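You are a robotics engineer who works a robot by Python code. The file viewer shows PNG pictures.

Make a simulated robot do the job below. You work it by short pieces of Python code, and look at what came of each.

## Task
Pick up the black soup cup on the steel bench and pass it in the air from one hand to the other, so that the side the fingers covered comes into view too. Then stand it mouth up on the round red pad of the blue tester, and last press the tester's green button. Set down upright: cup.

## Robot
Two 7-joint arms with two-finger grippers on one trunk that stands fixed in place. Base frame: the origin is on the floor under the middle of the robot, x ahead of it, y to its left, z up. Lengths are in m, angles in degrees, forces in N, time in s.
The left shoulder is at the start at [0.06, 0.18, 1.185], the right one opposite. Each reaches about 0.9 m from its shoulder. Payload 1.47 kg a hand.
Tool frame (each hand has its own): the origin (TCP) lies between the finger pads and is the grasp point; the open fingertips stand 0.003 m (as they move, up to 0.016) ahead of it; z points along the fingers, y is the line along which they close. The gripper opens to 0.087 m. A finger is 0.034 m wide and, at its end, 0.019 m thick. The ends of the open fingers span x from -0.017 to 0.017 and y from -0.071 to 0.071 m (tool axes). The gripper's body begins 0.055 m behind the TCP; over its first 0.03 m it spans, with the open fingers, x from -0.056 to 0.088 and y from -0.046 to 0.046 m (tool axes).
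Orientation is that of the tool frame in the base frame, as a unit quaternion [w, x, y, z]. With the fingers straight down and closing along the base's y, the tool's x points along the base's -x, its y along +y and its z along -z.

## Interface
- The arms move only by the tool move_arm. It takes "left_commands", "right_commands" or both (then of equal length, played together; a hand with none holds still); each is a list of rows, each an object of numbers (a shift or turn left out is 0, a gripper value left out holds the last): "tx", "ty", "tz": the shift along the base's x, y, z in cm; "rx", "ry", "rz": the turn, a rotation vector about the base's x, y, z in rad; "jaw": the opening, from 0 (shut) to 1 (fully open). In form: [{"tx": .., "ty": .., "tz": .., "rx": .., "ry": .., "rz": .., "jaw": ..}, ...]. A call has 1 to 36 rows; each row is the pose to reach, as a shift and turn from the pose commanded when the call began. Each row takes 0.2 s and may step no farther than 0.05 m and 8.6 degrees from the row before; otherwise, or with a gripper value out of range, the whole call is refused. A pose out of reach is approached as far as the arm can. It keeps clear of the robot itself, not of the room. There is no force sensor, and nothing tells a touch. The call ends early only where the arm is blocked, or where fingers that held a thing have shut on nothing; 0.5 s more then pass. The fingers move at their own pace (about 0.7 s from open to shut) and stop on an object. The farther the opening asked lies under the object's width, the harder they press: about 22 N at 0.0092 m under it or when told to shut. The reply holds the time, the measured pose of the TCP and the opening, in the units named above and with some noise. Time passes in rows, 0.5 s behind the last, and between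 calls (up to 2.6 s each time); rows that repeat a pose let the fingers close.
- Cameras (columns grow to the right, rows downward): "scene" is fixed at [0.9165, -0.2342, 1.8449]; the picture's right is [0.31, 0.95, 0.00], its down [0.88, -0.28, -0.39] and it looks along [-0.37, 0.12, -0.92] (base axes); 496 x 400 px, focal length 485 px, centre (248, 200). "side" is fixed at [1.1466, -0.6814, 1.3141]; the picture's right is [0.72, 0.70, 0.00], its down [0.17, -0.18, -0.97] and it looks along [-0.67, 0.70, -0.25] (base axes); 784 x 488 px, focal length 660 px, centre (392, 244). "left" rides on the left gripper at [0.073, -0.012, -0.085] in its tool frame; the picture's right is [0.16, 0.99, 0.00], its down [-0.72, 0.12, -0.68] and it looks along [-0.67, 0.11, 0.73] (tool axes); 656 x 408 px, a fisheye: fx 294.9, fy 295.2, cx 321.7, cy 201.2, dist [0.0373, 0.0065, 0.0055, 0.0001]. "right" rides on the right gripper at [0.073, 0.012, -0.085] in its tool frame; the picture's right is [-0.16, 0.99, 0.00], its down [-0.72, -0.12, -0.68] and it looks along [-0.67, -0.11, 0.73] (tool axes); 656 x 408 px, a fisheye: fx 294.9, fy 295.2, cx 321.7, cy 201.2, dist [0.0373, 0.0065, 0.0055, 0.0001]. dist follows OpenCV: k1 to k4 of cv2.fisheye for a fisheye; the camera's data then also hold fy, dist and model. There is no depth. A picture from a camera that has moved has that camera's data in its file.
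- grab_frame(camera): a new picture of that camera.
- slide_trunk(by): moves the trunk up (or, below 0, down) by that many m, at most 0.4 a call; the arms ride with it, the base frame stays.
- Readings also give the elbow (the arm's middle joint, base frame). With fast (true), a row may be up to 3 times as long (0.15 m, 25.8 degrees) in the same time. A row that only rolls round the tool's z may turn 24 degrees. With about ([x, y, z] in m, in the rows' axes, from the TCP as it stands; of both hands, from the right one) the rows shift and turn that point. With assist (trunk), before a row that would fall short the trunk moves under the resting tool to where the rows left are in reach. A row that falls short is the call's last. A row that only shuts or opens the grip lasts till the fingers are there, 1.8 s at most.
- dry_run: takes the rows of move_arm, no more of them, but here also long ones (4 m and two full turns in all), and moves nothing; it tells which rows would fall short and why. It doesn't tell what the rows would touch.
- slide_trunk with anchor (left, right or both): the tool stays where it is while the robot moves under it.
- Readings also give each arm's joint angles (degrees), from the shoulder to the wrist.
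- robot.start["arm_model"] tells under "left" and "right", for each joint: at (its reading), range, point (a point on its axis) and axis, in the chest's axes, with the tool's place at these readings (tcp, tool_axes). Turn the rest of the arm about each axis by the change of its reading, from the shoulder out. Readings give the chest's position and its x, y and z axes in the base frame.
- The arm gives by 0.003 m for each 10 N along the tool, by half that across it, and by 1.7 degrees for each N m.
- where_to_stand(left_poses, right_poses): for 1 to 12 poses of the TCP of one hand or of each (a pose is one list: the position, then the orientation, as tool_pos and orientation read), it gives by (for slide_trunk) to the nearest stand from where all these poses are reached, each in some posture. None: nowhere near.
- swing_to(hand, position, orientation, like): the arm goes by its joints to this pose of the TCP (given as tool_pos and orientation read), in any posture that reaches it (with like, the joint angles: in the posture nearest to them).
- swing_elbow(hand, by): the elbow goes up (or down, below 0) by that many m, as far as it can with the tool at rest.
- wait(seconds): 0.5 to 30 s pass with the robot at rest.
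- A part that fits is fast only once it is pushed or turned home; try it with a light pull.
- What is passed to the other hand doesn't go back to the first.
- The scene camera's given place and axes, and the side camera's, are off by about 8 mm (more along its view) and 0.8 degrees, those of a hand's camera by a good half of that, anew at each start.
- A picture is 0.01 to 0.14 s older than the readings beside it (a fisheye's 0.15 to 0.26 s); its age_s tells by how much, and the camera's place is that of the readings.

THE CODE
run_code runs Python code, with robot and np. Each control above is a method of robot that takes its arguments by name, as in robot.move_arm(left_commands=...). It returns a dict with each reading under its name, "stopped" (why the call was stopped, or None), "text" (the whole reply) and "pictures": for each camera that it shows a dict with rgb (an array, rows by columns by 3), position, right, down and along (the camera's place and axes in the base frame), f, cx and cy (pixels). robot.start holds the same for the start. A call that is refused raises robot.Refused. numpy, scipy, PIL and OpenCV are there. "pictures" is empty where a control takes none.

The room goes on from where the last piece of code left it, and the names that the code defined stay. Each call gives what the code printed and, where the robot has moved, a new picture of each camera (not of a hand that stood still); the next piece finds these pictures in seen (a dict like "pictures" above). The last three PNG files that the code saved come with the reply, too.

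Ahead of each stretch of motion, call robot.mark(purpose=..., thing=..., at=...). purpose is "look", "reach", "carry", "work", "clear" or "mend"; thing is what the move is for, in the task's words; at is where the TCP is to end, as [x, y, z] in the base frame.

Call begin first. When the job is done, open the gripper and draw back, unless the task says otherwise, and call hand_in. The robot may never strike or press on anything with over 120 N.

Request:
begin()

```text
The code runs in /workdir/runs/start0.
t: 0.0
left_tool_pos: [0.4941, 0.0887, 1.2249]
left_orientation: [0.001, 0.001, 1.0, 0.0]
left_grip_width: 0.087
left_joint angles: [-21.2, 19.7, -0.4, 101.8, -20.2, 67.3, 30.1]
left_elbow: [0.2053, 0.2368, 1.5153]
right_tool_pos: [0.4036, -0.311, 1.243]
right_orientation: [0.0, 0.0, 1.0, 0.0]
right_grip_width: 0.0868
right_joint angles: [3.6, -3.0, -2.5, 113.9, -21.7, 68.3, 1.9]
right_elbow: [0.0767, -0.3065, 1.5248]
trunk travel left (down, up): [-0.184, 0.046]
chest position: [0.0304, -0.0006, 1.1837]
chest axes: [[1.0, 0.0, 0.0], [0.0, 1.0, 0.0], [0.0, 0.0, 1.0]]
at 0 s; pictures: scene, right, left, side
```

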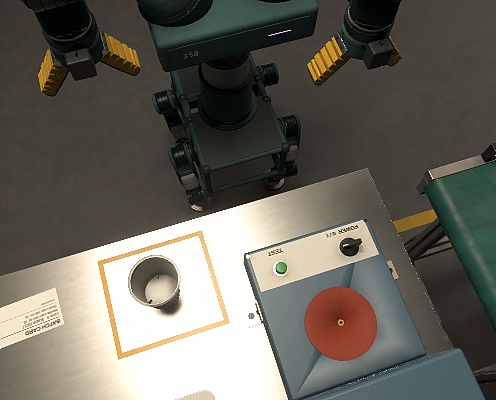

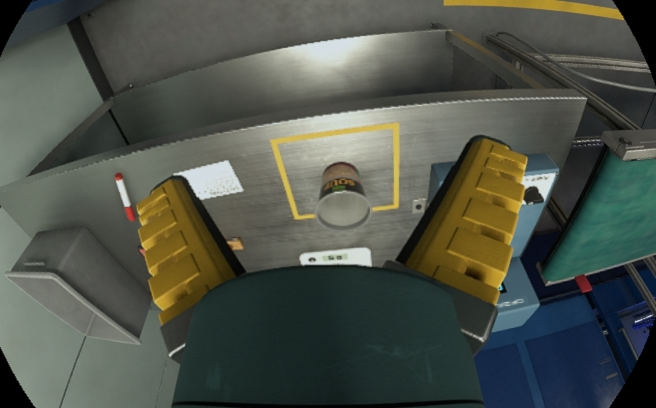

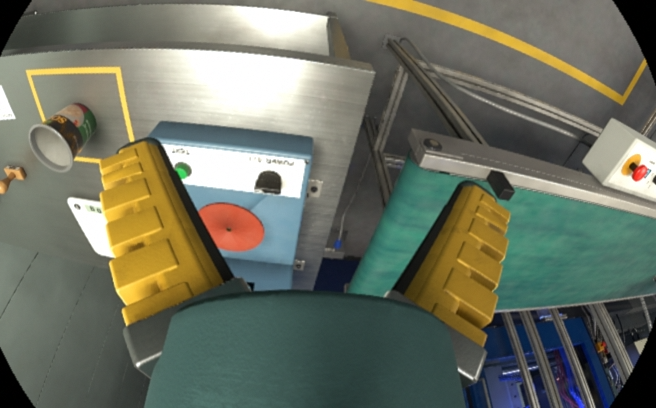

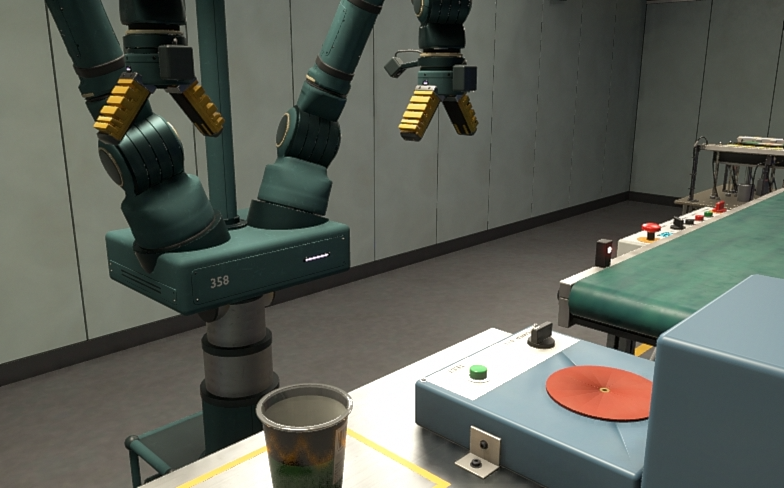

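```python
import json, cv2
from PIL import Image
print(robot.start.keys())
print(robot.start['arm_model'])
for k,v in robot.start['pictures'].items():
    print(k,{a:(b if a!='rgb' else b.shape) for a,b in v.items()})
P=robot.start['pictures']
def save(pic,name,box=None,s=2):
    im=Image.fromarray(pic['rgb'])
    if box: im=im.crop(box)
    im=im.resize((im.width*s,im.height*s),Image.LANCZOS); im.save(name)
save(P['scene'],'scene.png',s=3)
save(P['side'],'side.png',(230,280,784,488),s=3)
save(P['right'],'right.png',(240,100,440,280),s=5)
```

```text
dict_keys(['stopped', 'text', 't', 'left_tool_pos', 'left_orientation', 'left_grip_width', 'left_joint angles', 'left_elbow', 'right_tool_pos', 'right_orientation', 'right_grip_width', 'right_joint angles', 'right_elbow', 'trunk travel left (down, up)', 'chest position', 'chest axes', 'pictures', 'arm_model'])
{'left': {'at': [-21.22, 19.67, -0.4, 101.78, -20.19, 67.26, 30.13], 'range': [[-129.0, 129.0], [-84.0, 118.0], [-147.0, 147.0], [2.0, 147.0], [-164.0, 164.0], [-115.0, 115.0], [-172.0, 172.0]], 'point': [[0.03, 0.1229, -0.1556], [0.03, 0.1797, 0.0], [0.0643, 0.2025, 0.1012], [0.1773, 0.2395, 0.3296], [0.2813, 0.194, 0.3206], [0.4636, 0.0883, 0.2323], [0.4636, 0.0883, 0.1623]], 'axis': [[0.0, 0.3429, 0.9394], [0.3619, 0.8757, -0.3197], [-0.3138, -0.2084, -0.9263], [0.3557, 0.8787, -0.3182], [-0.7977, 0.4629, 0.3865], [0.5019, 0.8649, 0.0001], [-0.0001, 0.0, 1.0]], 'slides': [False, False, False, False, False, False, False], 'tcp': [0.4636, 0.0883, 0.0399], 'tool_axes': [[-1.0, 0.0, -0.0001], [0.0, 1.0, 0.0], [0.0001, 0.0, -1.0]]}, 'right': {'at': [3.56, -3.02, -2.53, 113.93, -21.66, 68.35, 1.86], 'range': [[-129.0, 129.0], [-84.0, 118.0], [-147.0, 147.0], [2.0, 147.0], [-164.0, 164.0], [-115.0, 115.0], [-172.0, 172.0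]], 'point': [[0.03, -0.1229, -0.1556], [0.03, -0.1797, 0.0], [0.0243, -0.2168, 0.1026], [0.0481, -0.3076, 0.3424], [0.1613, -0.3178, 0.3351], [0.3736, -0.3109, 0.2508], [0.3736, -0.3109, 0.1808]], 'axis': [[0.0, 0.3429, -0.9394], [0.0621, 0.9376, 0.3422], [-0.0526, -0.3394, 0.9392], [0.1059, 0.9333, 0.3432], [0.929, 0.0302, -0.369], [-0.0325, 0.9995, 0.0001], [0.0001, 0.0001, -1.0]], 'slides': [False, False, False, False, False, False, False], 'tcp': [0.3736, -0.3109, 0.0584], 'tool_axes': [[-1.0, 0.0, -0.0001], [0.0, 1.0, 0.0001], [0.0001, 0.0001, -1.0]]}}
scene {'position': array([ 0.9165, -0.2342,  1.8449]), 'right': array([0.3086, 0.9512, 0.    ]), 'down': array([ 0.8757, -0.2841, -0.3903]), 'along': array([-0.3713,  0.1204, -0.9207]), 'f': 485.3, 'cx': 248.0, 'cy': 200.0, 'age_s': 0.092, 'rgb': (400, 496, 3)}
right {'position': array([ 0.332 , -0.2991,  1.3285]), 'right': array([ 1.578e-01,  9.874e-01, -3.000e-04]), 'down': array([ 0.7231, -0.1153,  0.6812]), 'along': array([ 0.6725, -0.1076, -0.7322]), 'f': 294.9, 'cx': 321.7, 'cy': 201.2, 'fy': 295.2, 'dist': array([0.0373, 0.0065, 0.0055, 0.0001]), 'model': 'fisheye', 'age_s': 0.2, 'rgb': (408, 656, 3)}
left {'position': array([0.4218, 0.0757, 1.3089]), 'right': array([-1.578e-01,  9.874e-01,  5.000e-04]), 'down': array([0.7235, 0.1153, 0.6806]), 'along': array([ 0.672 ,  0.1078, -0.7326]), 'f': 294.9, 'cx': 321.7, 'cy': 201.2, 'fy': 295.2, 'dist': array([0.0373, 0.0065, 0.0055, 0.0001]), 'model': 'fisheye', 'age_s': 0.232, 'rgb': (408, 656, 3)}
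side {'position': array([ 1.1466, -0.6814,  1.3141]), 'right': array([0.7182, 0.6959, 0.    ]), 'down': array([ 0.1734, -0.179 , -0.9684]), 'along': array([-0.6739,  0.6955, -0.2492]), 'f': 660.0, 'cx': 392.0, 'cy': 244.0, 'age_s': 0.085, 'rgb': (488, 784, 3)}
at 0 s; pictures: scene.png, side.png, right.png
```

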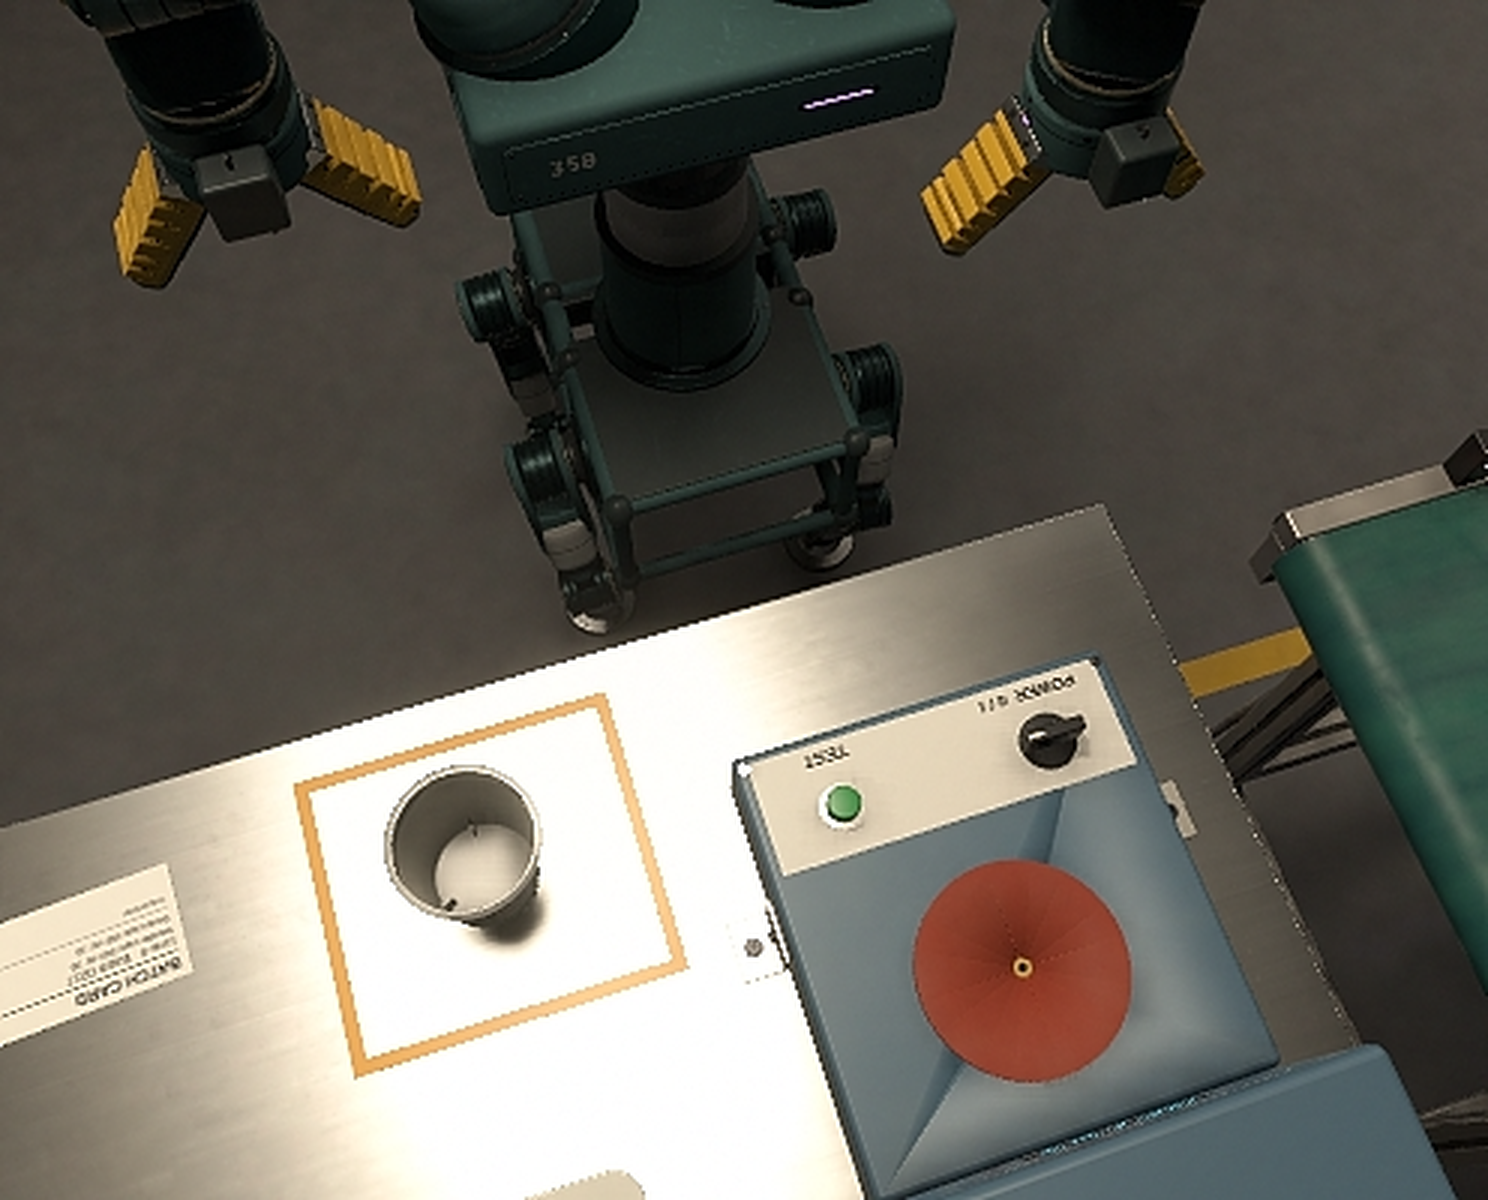

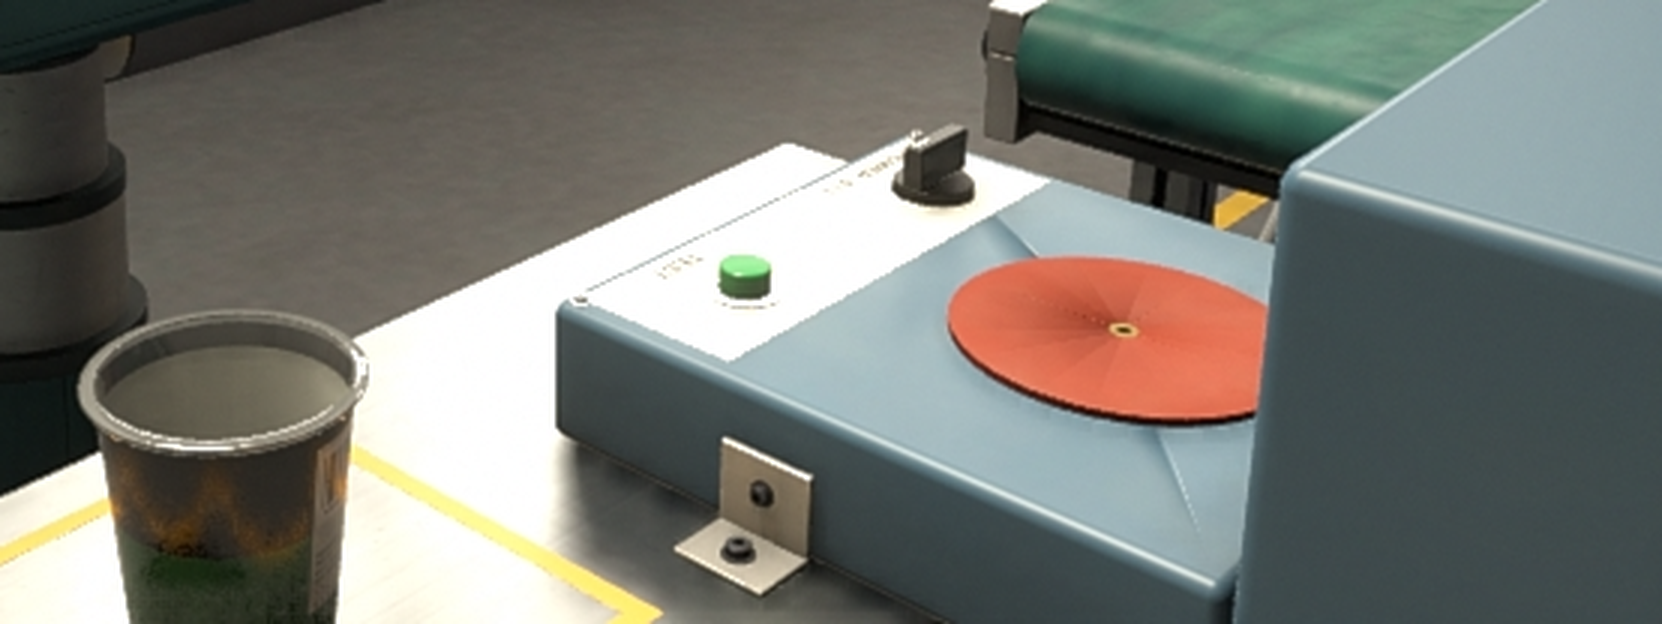

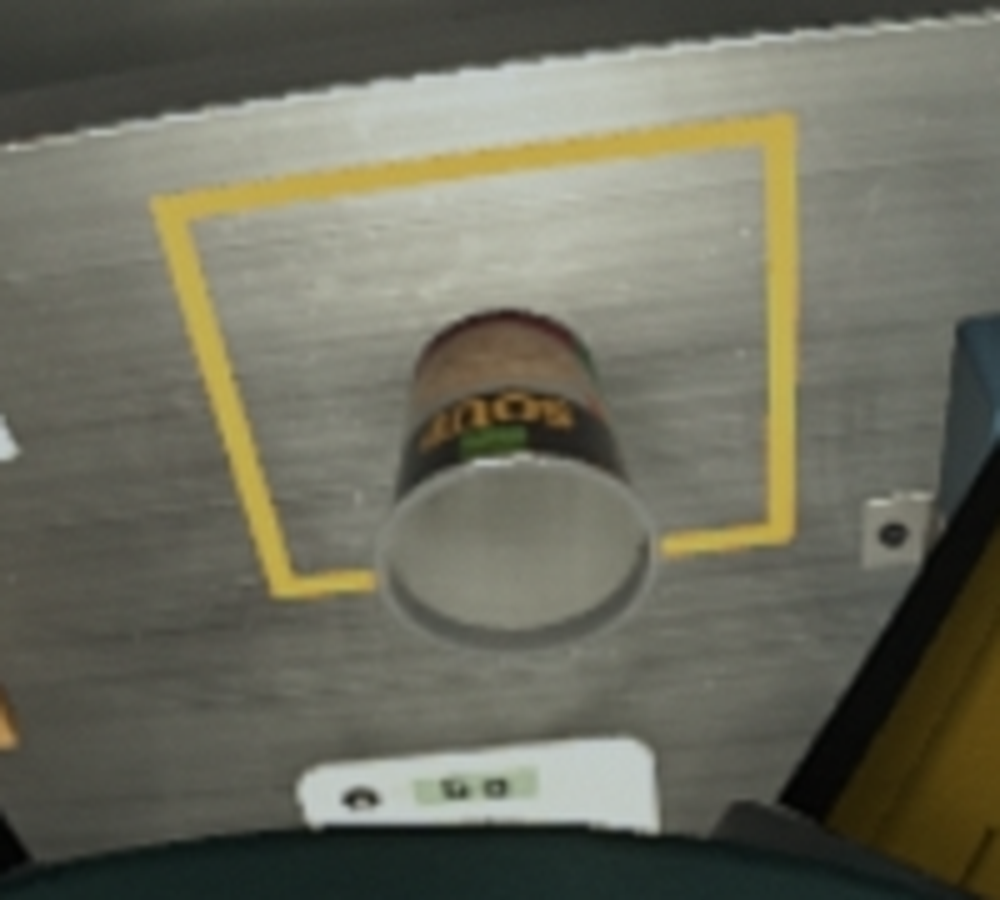

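```python
save(P['left'],'left.png',(0,40,400,300),s=4)
save(P['right'],'right.png',(0,60,656,360),s=3)
save(P['side'],'side.png',None,s=2)
```

```text
at 0 s; pictures: left.png, right.png, side.png
```

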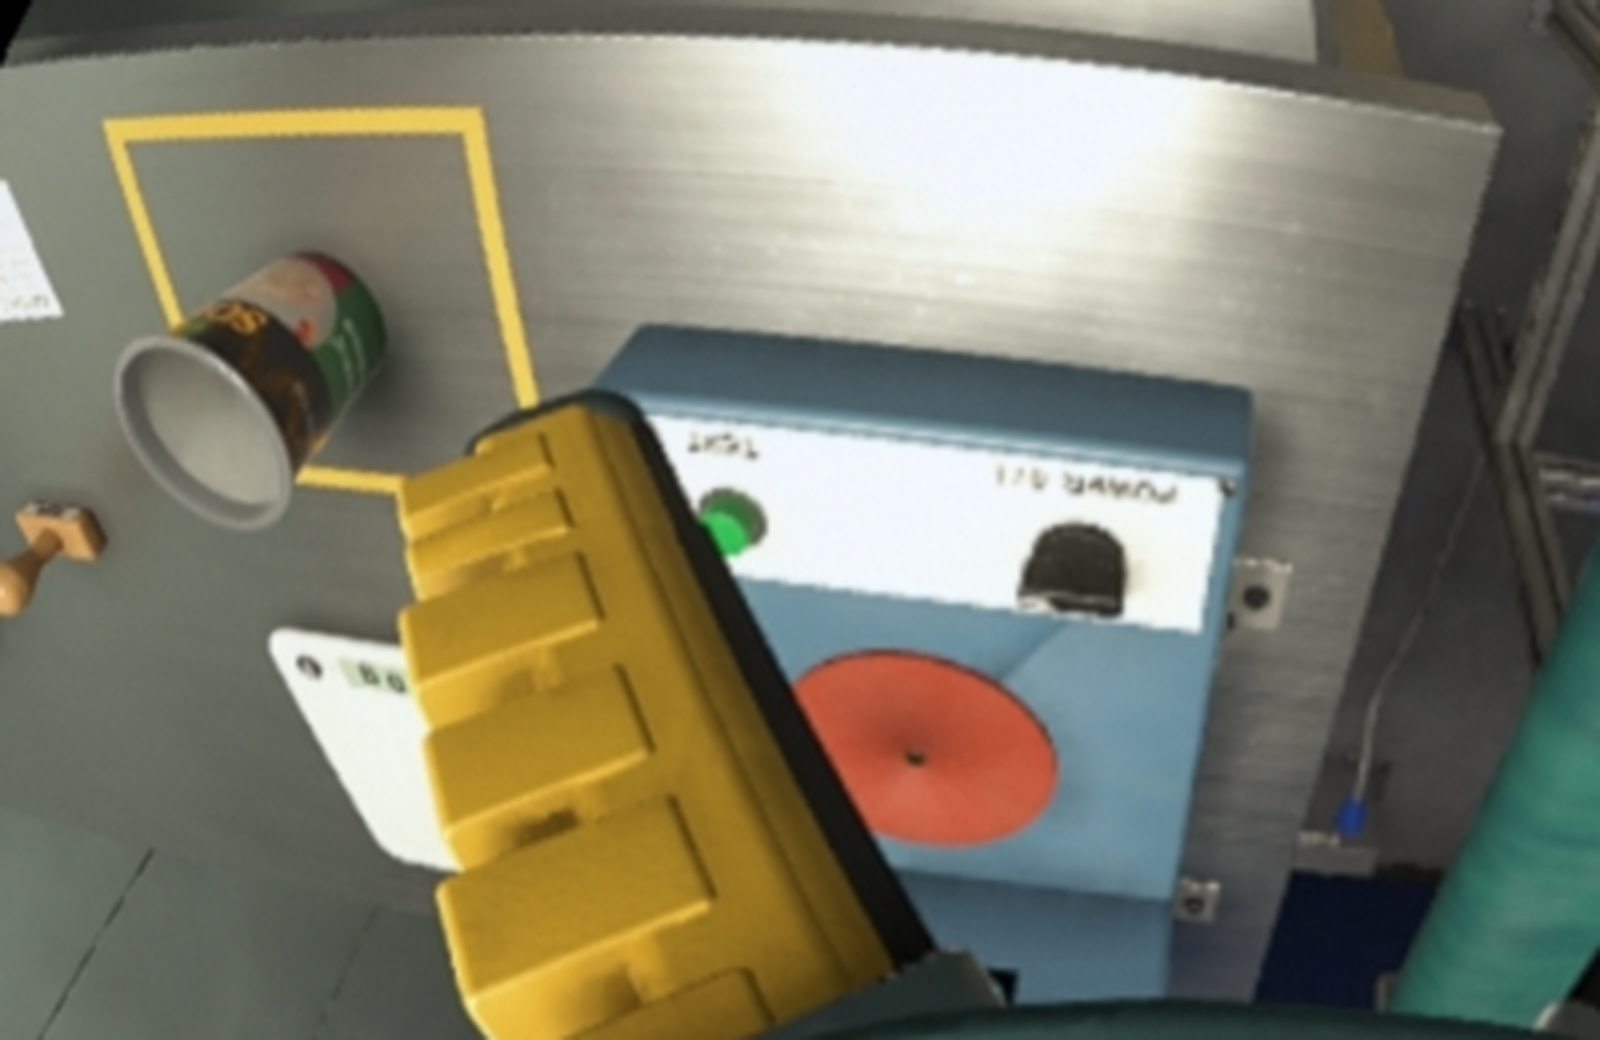

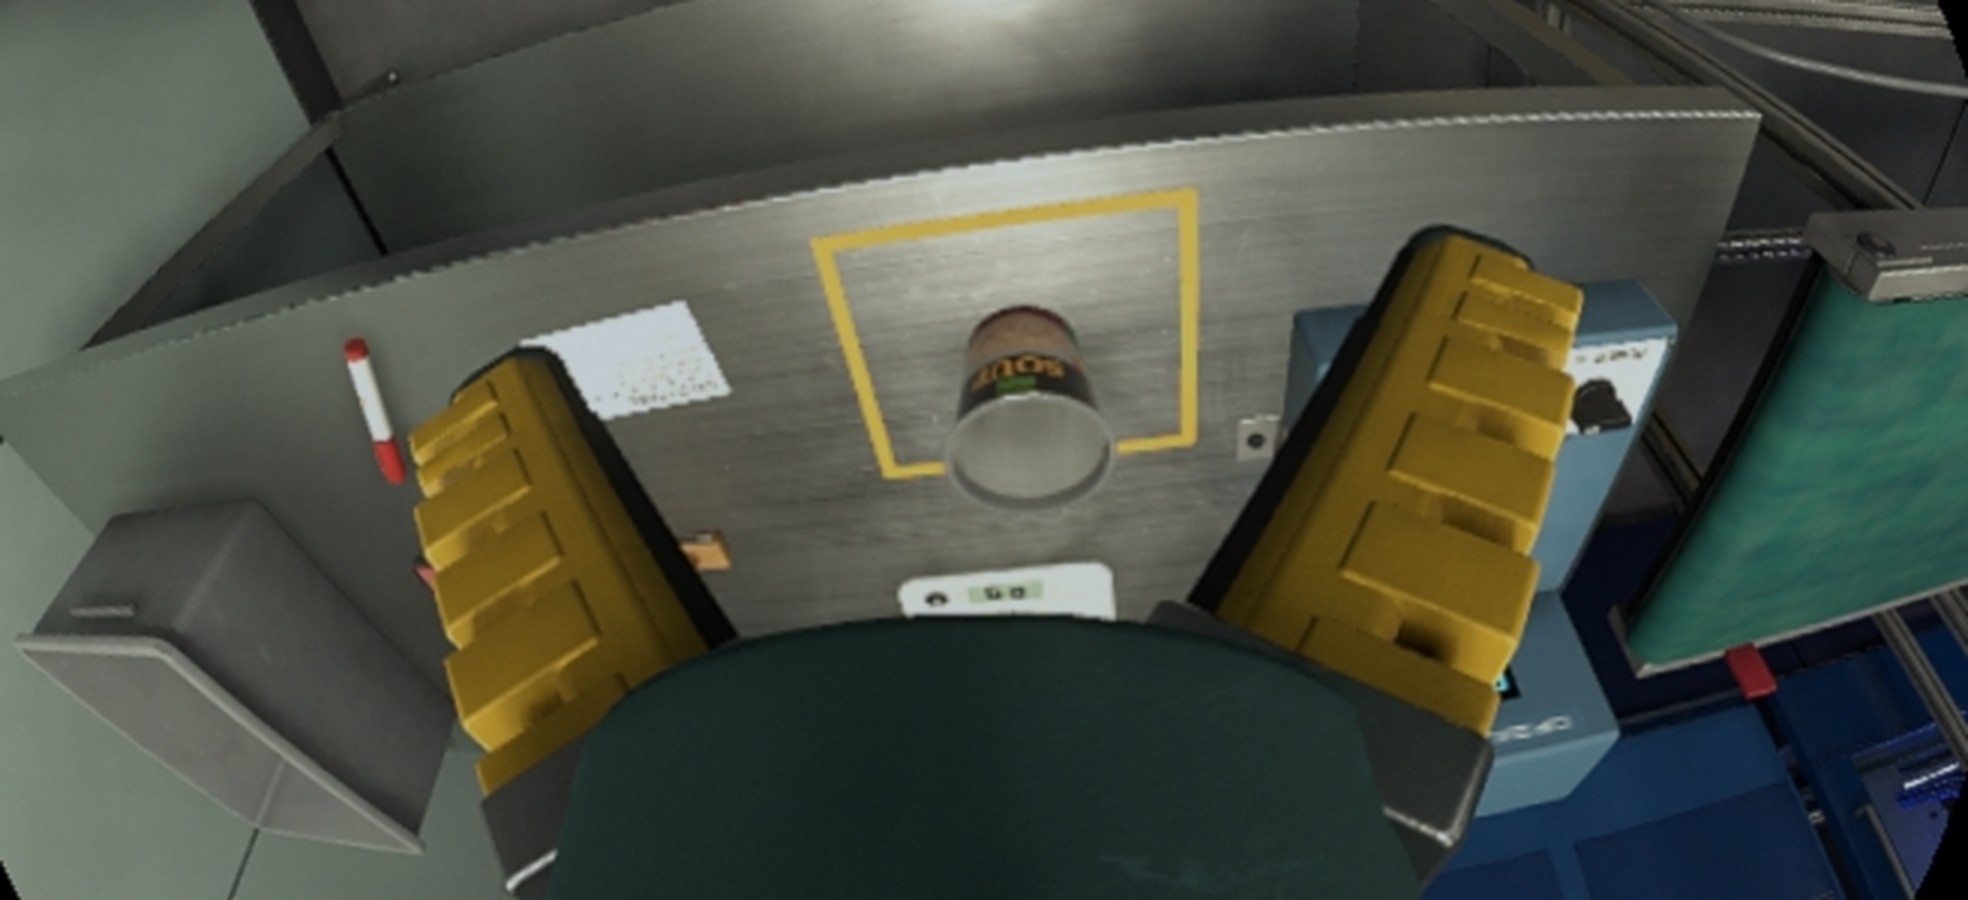

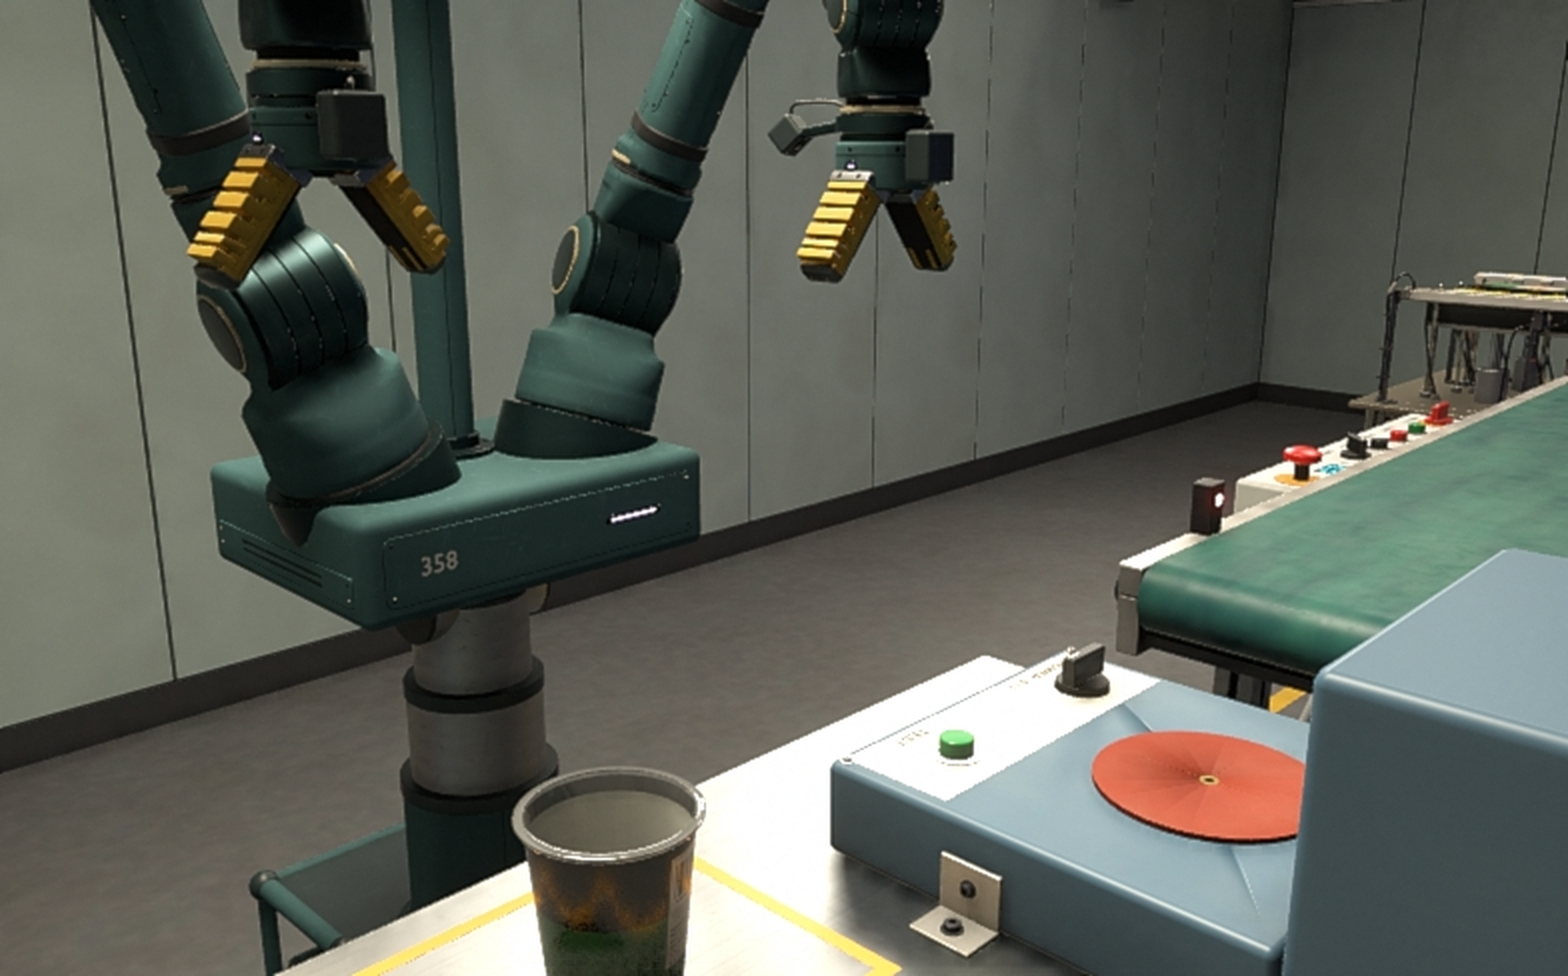

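```python
from scipy.spatial.transform import Rotation as R
from scipy.optimize import least_squares
def camR(c):
    M=np.array([c['right'],c['down'],c['along']],float).T
    u,s,vt=np.linalg.svd(M); return u@vt
def adj(c,d):
    # d: 3 shift, 3 rotation in camera's axes
    M=camR(c); c2=dict(c); c2['position']=np.array(c['position'])+M@d[:3]
    M2=M@R.from_rotvec(d[3:]).as_matrix(); c2['right'],c2['down'],c2['along']=M2.T
    return c2
def proj(c,X):
    X=np.atleast_2d(X); q=(X-c['position'])@camR(c)
    if c.get('model')=='fisheye':
        r=np.hypot(q[:,0],q[:,1]); th=np.arctan2(r,q[:,2]); k=c['dist']
        td=th*(1+k[0]*th**2+k[1]*th**4+k[2]*th**6+k[3]*th**8)
        return np.c_[c['cx']+c['f']*td*q[:,0]/r, c['cy']+c['fy']*td*q[:,1]/r]
    return np.c_[c['cx']+c['f']*q[:,0]/q[:,2], c['cy']+c['f']*q[:,1]/q[:,2]]
def ray(c,uv):
    x=(uv[0]-c['cx'])/c['f']; y=(uv[1]-c['cy'])/c.get('fy',c['f'])
    if c.get('model')=='fisheye':
        td=np.hypot(x,y); th=td; k=c['dist']
        for i in range(30): th=td/(1+k[0]*th**2+k[1]*th**4+k[2]*th**6+k[3]*th**8)
        d=np.array([np.sin(th)*x/td,np.sin(th)*y/td,np.cos(th)])
    else: d=np.array([x,y,1.]); d/=np.linalg.norm(d)
    return camR(c)@d
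def onz(c,uv,z):
    d=ray(c,uv); return c['position']+d*(z-c['position'][2])/d[2]
def tri(obs):
    A=np.zeros((3,3)); b=np.zeros(3)
    for c,uv in obs:
        d=ray(c,uv); M=np.eye(3)-np.outer(d,d); A+=M; b+=M@c['position']
    return np.linalg.solve(A,b)
sc=lambda u,v:('scene',(u/3,v/3))
sd=lambda u,v:('side',(230+u/3,280+v/3))
r5=lambda u,v:('right',(240+u/5,100+v/5))
r3=lambda u,v:('right',(u/3,60+v/3))
l4=lambda u,v:('left',(u/4,40+v/4))
L={
'sqA':[sc(293,785),r5(149,199),l4(102,120)],
'sqB':[sc(605,692),r5(797,113),l4(482,106)],
'sqC':[sc(689,968),r5(795,543),sd(664,614)],
'sqD':[sc(356,1078),r5(274,600)],
'corner':[sc(1104,504),r3(1761,115),l4(1501,128),sd(789,143)],
'screwR':[sc(753,947),r5(893,535),sd(738,546)],
'pad':[sc(1022,967),sd(1123,330),l4(915,757)],
'button':[sc(844,802),sd(745,266),l4(724,536)],
'card1':[sc(166,864),r3(685,300),l4(6,180)],
'card2':[sc(194,972),r3(732,393),l4(63,315)],
'panelFL':[sc(1138,764),sd(1050,181),l4(1201,633)],
'rimC':[sc(463.5,845),sd(224,380),r5(518,552),l4(204,433)],
}
for k,o in L.items():
    X=tri([(P[c],uv) for c,uv in o]); print(k,X.round(4),[ (c,(proj(P[c],X)[0]-uv).round(1)) for c,uv in o])
names=['scene','side','left','right']; keys=list(L)
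def res(p):
    C={n:adj(P[n],p[6*i:6*i+6]) for i,n in enumerate(names)}
    X=p[24:].reshape(-1,3); r=[]
    for j,k in enumerate(keys):
        for c,uv in L[k]: r+=list((proj(C[c],X[j])[0]-uv)/(0.5 if k!='rimC' else 1.5))
    for i,n in enumerate(names):
        s=1 if i<2 else .55
        r+=list(p[6*i:6*i+3]/(np.array([.005,.005,.008])*s))+list(p[6*i+3:6*i+6]/(np.radians(.5)*s))
    zs=[X[keys.index(k)][2] for k in ['sqA','sqB','sqC','sqD','corner','card1','card2']]
    r+=list((np.array(zs)-np.mean(zs))/.0007)
    return np.array(r)
p0=np.r_[np.zeros(24),np.concatenate([tri([(P[c],uv) for c,uv in L[k]]) for k in keys])]
s=least_squares(res,p0,x_scale=0.01); print(s.cost)
D={n:s.x[6*i:6*i+6] for i,n in enumerate(names)}
for n in names: print(n,D[n][:3].round(4),np.degrees(D[n][3:]).round(2))
XL=dict(zip(keys,s.x[24:].reshape(-1,3)))
for k in keys: print(k,XL[k].round(4))
C={n:adj(P[n],D[n]) for n in names}
```

```text
sqA [ 0.5683 -0.4333  0.9021] [('scene', array([ 2.4, -2. ])), ('right', array([-4.5, -0.4])), ('left', array([1.7, 2.5]))]
sqB [ 0.5688 -0.2158  0.9012] [('scene', array([ 2.8, -2.2])), ('right', array([-4.5, -0.6])), ('left', array([0.2, 2.3]))]
sqC [ 0.7701 -0.2132  0.9036] [('scene', array([ 5.1, -0.1])), ('right', array([-2.6,  1.1])), ('side', array([-5.7, -0.1]))]
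sqD [ 0.768  -0.4318  0.9031] [('scene', array([ 3.1, -0.7])), ('right', array([-2.6,  0.6]))]
corner [0.5433 0.1708 0.9012] [('scene', array([ 4.1, -1.8])), ('right', array([-1.6,  0.7])), ('left', array([-0.9,  2.8])), ('side', array([-5.4,  1.8]))]
screwR [ 0.7695 -0.1712  0.9083] [('scene', array([ 4.6, -0.7])), ('right', array([-2. ,  1.7])), ('side', array([-5.7,  1.6]))]
pad [ 0.8397 -0.0302  0.9643] [('scene', array([3.1, 0.4])), ('side', array([-6.6,  3.3])), ('left', array([-0.3,  2.4]))]
button [ 0.7135 -0.0979  0.9728] [('scene', array([ 3. , -0.1])), ('side', array([-6.2,  2.6])), ('left', array([-0.2,  2.8]))]
card1 [ 0.5955 -0.5219  0.9013] [('scene', array([ 3., -2.])), ('right', array([-5. , -0.1])), ('left', array([2.1, 2.4]))]
card2 [ 0.6706 -0.5159  0.9028] [('scene', array([ 2.9, -2. ])), ('right', array([-4.4, -0.1])), ('left', array([1.8, 2.1]))]
panelFL [0.7449 0.09   0.9607] [('scene', array([ 3.9, -0.3])), ('side', array([-5. ,  2.8])), ('left', array([-1.6,  2. ]))]
rimC [ 0.6689 -0.322   0.9938] [('scene', array([ 3.8, -2.9])), ('side', array([-6.8,  2.4])), ('right', array([-2.9,  2.1])), ('left', array([2.5, 2.3]))]
13.651831792640733
scene [ 0.0029 -0.0024 -0.0014] [ 0.15  0.44 -0.05]
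side [-0.0032  0.0005  0.003 ] [-0.05 -0.17  0.31]
left [0.0005 0.0006 0.0044] [-0.12  0.35 -0.08]
right [-0.0013  0.0004 -0.0014] [ 0.18 -0.14  0.12]
sqA [ 0.5687 -0.4281  0.9009]
sqB [ 0.5695 -0.2102  0.9006]
sqC [ 0.767  -0.2109  0.9008]
sqD [ 0.7657 -0.4278  0.901 ]
corner [0.542  0.1741 0.9008]
screwR [ 0.7664 -0.1686  0.9067]
pad [ 0.8365 -0.0237  0.963 ]
button [ 0.7103 -0.092   0.972 ]
card1 [ 0.5956 -0.5161  0.9006]
card2 [ 0.6709 -0.5108  0.9009]
panelFL [0.7416 0.0954 0.9602]
rimC [ 0.6671 -0.3188  0.9934]
at 0 s; pictures: none, as the robot has not moved
```

```python
for nm,c,pts in [('scene','scene',[(384,845),(543,843),(466,763),(462,926)])]:
    print([onz(C[c],(u/3,v/3),0.9934).round(4) for u,v in pts])
# housing
print('housing top FL', tri([(C['scene'],(1378/3,1046/3)),(C['side'],(1503/2,549/2))]))
print('housing top FL', tri([(C['scene'],(1378/3,1046/3)),(C['right'],r3(1620,733)[1])]))
for uv in [(733,762),(1098,652),(1280,1062),(868,1196)]: print(onz(C['scene'],(uv[0]/3,uv[1]/3),0.96))
print('pad edge',[onz(C['scene'],(u/3,v/3),0.963).round(4) for u,v in [(913,968),(1132,972),(1020,859),(1025,1083)]])
print('knob',tri([(C['scene'],(1055/3,730/3)),(C['side'],sd(937,137)[1])]))
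print('btn',[onz(C['scene'],(u/3,v/3),0.972).round(4) for u,v in [(827,803),(861,802)]])
def circ(cen,r,n=120,ax=None):
    t=np.linspace(0,2*np.pi,n); M=np.eye(3) if ax is None else ax
    return np.array(cen)+r*(np.outer(np.cos(t),M[:,0])+np.outer(np.sin(t),M[:,1]))
def overlay(c,curves,box,s,cols=None):
    im=Image.fromarray(c['rgb']).crop(box); im=np.array(im.resize((im.width*s,im.height*s),Image.BICUBIC))
    for i,cv in enumerate(curves):
        uv=(proj(c,cv)-box[:2])*s
        for p in uv: cv2.circle(im,(int(p[0]),int(p[1])),1,(255,0,0) if cols is None else cols[i],-1)
    return im
cx,cy=0.6671,-0.3188
cur=[circ([cx,cy,0.9934],0.0475),circ([cx,cy,0.901],0.033),circ([cx,cy,0.985],0.042)]
ims=[overlay(C['scene'],cur,(105,235,205,335),7),overlay(C['side'],cur,(235,348,375,488),5),overlay(C['right'],cur,(293,145,393,245),7),overlay(C['left'],cur,(12,87,112,187),7)]
Image.fromarray(np.vstack([np.hstack(ims[:2]),np.hstack(ims[2:])])).save('o.png')
```

```text
[array([ 0.6558, -0.3642,  0.9934]), array([ 0.6838, -0.2741,  0.9934]), array([ 0.6216, -0.3058,  0.9934]), array([ 0.7166, -0.3315,  0.9934])]
housing top FL [0.93891459 0.10008674 1.09403163]
housing top FL [0.93870408 0.1008372  1.09472049]
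[ 0.66146394 -0.14817457  0.96      ]
[0.66405296 0.10183174 0.96      ]
[0.93353043 0.10014199 0.96      ]
[ 0.92685191 -0.1539658   0.96      ]
pad edge [array([ 0.8168, -0.0856,  0.963 ]), array([0.8595, 0.0379, 0.963 ]), array([7.756e-01, 3.000e-04, 9.630e-01]), array([ 0.8981, -0.047 ,  0.963 ])]
knob [0.71140293 0.04542005 0.98742805]
btn [array([ 0.7078, -0.1022,  0.972 ]), array([ 0.7137, -0.082 ,  0.972 ])]
at 0 s; pictures: o.png
```

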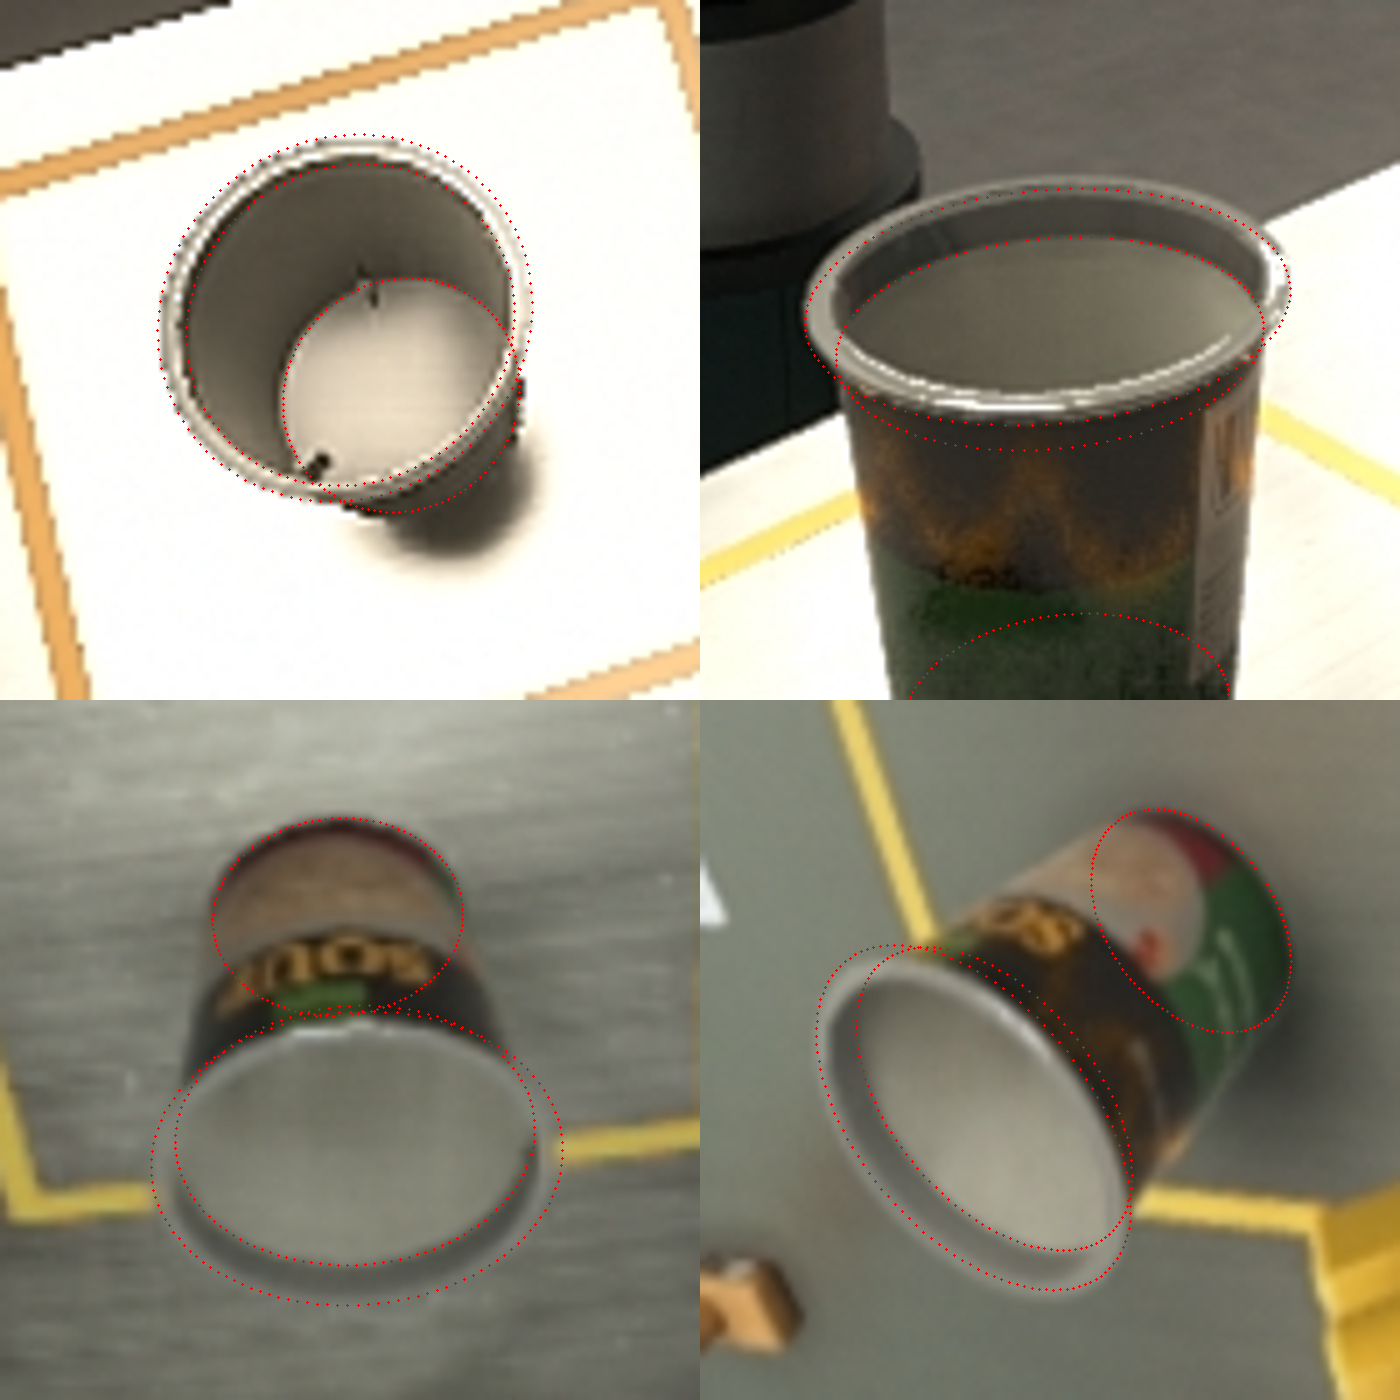

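```python
save(P['side'],'a.png',(80,0,240,150),s=7)
save(P['side'],'b.png',(370,0,500,150),s=7)
save(P['right'],'c.png',(120,120,540,380),s=4)
def Rq(q): return R.from_quat([q[1],q[2],q[3],q[0]])
def qR(r):
    q=r.as_quat(); return [float(q[3]),float(q[0]),float(q[1]),float(q[2])]
S=robot.start
def totool(X,h,S): return Rq(S[h+'_orientation']).inv().apply(np.array(X)-S[h+'_tool_pos'])
def onx(c,uv,x,h,S):
    o=totool(c['position'],h,S); d=Rq(S[h+'_orientation']).inv().apply(ray(c,uv)); return o+d*(x-o[0])/d[0]
for x in (0.017,0.012,0):
  print(x)
  for uv in [(1405,245),(1300,425),(1190,600),(555,360),(650,510),(735,635)]:
    print(uv,onx(C['right'],r3(*uv)[1],x,'right',S).round(4))
```

```text
0.017
(1405, 245) [ 0.017   0.0527 -0.0047]
(1300, 425) [ 0.017   0.0318 -0.0314]
(1190, 600) [ 0.017   0.0187 -0.0485]
(555, 360) [ 0.017  -0.0506 -0.0052]
(650, 510) [ 0.017  -0.0289 -0.0328]
(735, 635) [ 0.017  -0.0172 -0.0478]
0.012
(1405, 245) [0.012  0.0565 0.0027]
(1300, 425) [ 0.012   0.0337 -0.0264]
(1190, 600) [ 0.012   0.0195 -0.045 ]
(555, 360) [ 0.012  -0.0561  0.0021]
(650, 510) [ 0.012  -0.0325 -0.028 ]
(735, 635) [ 0.012  -0.0197 -0.0443]
0
(1405, 245) [0.     0.0656 0.0205]
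(1300, 425) [ 0.      0.0383 -0.0144]
(1190, 600) [ 0.      0.0212 -0.0367]
(555, 360) [ 0.     -0.0693  0.0198]
(650, 510) [ 0.     -0.041  -0.0163]
(735, 635) [ 0.     -0.0258 -0.0359]
at 0 s; pictures: a.png, b.png, c.png
```

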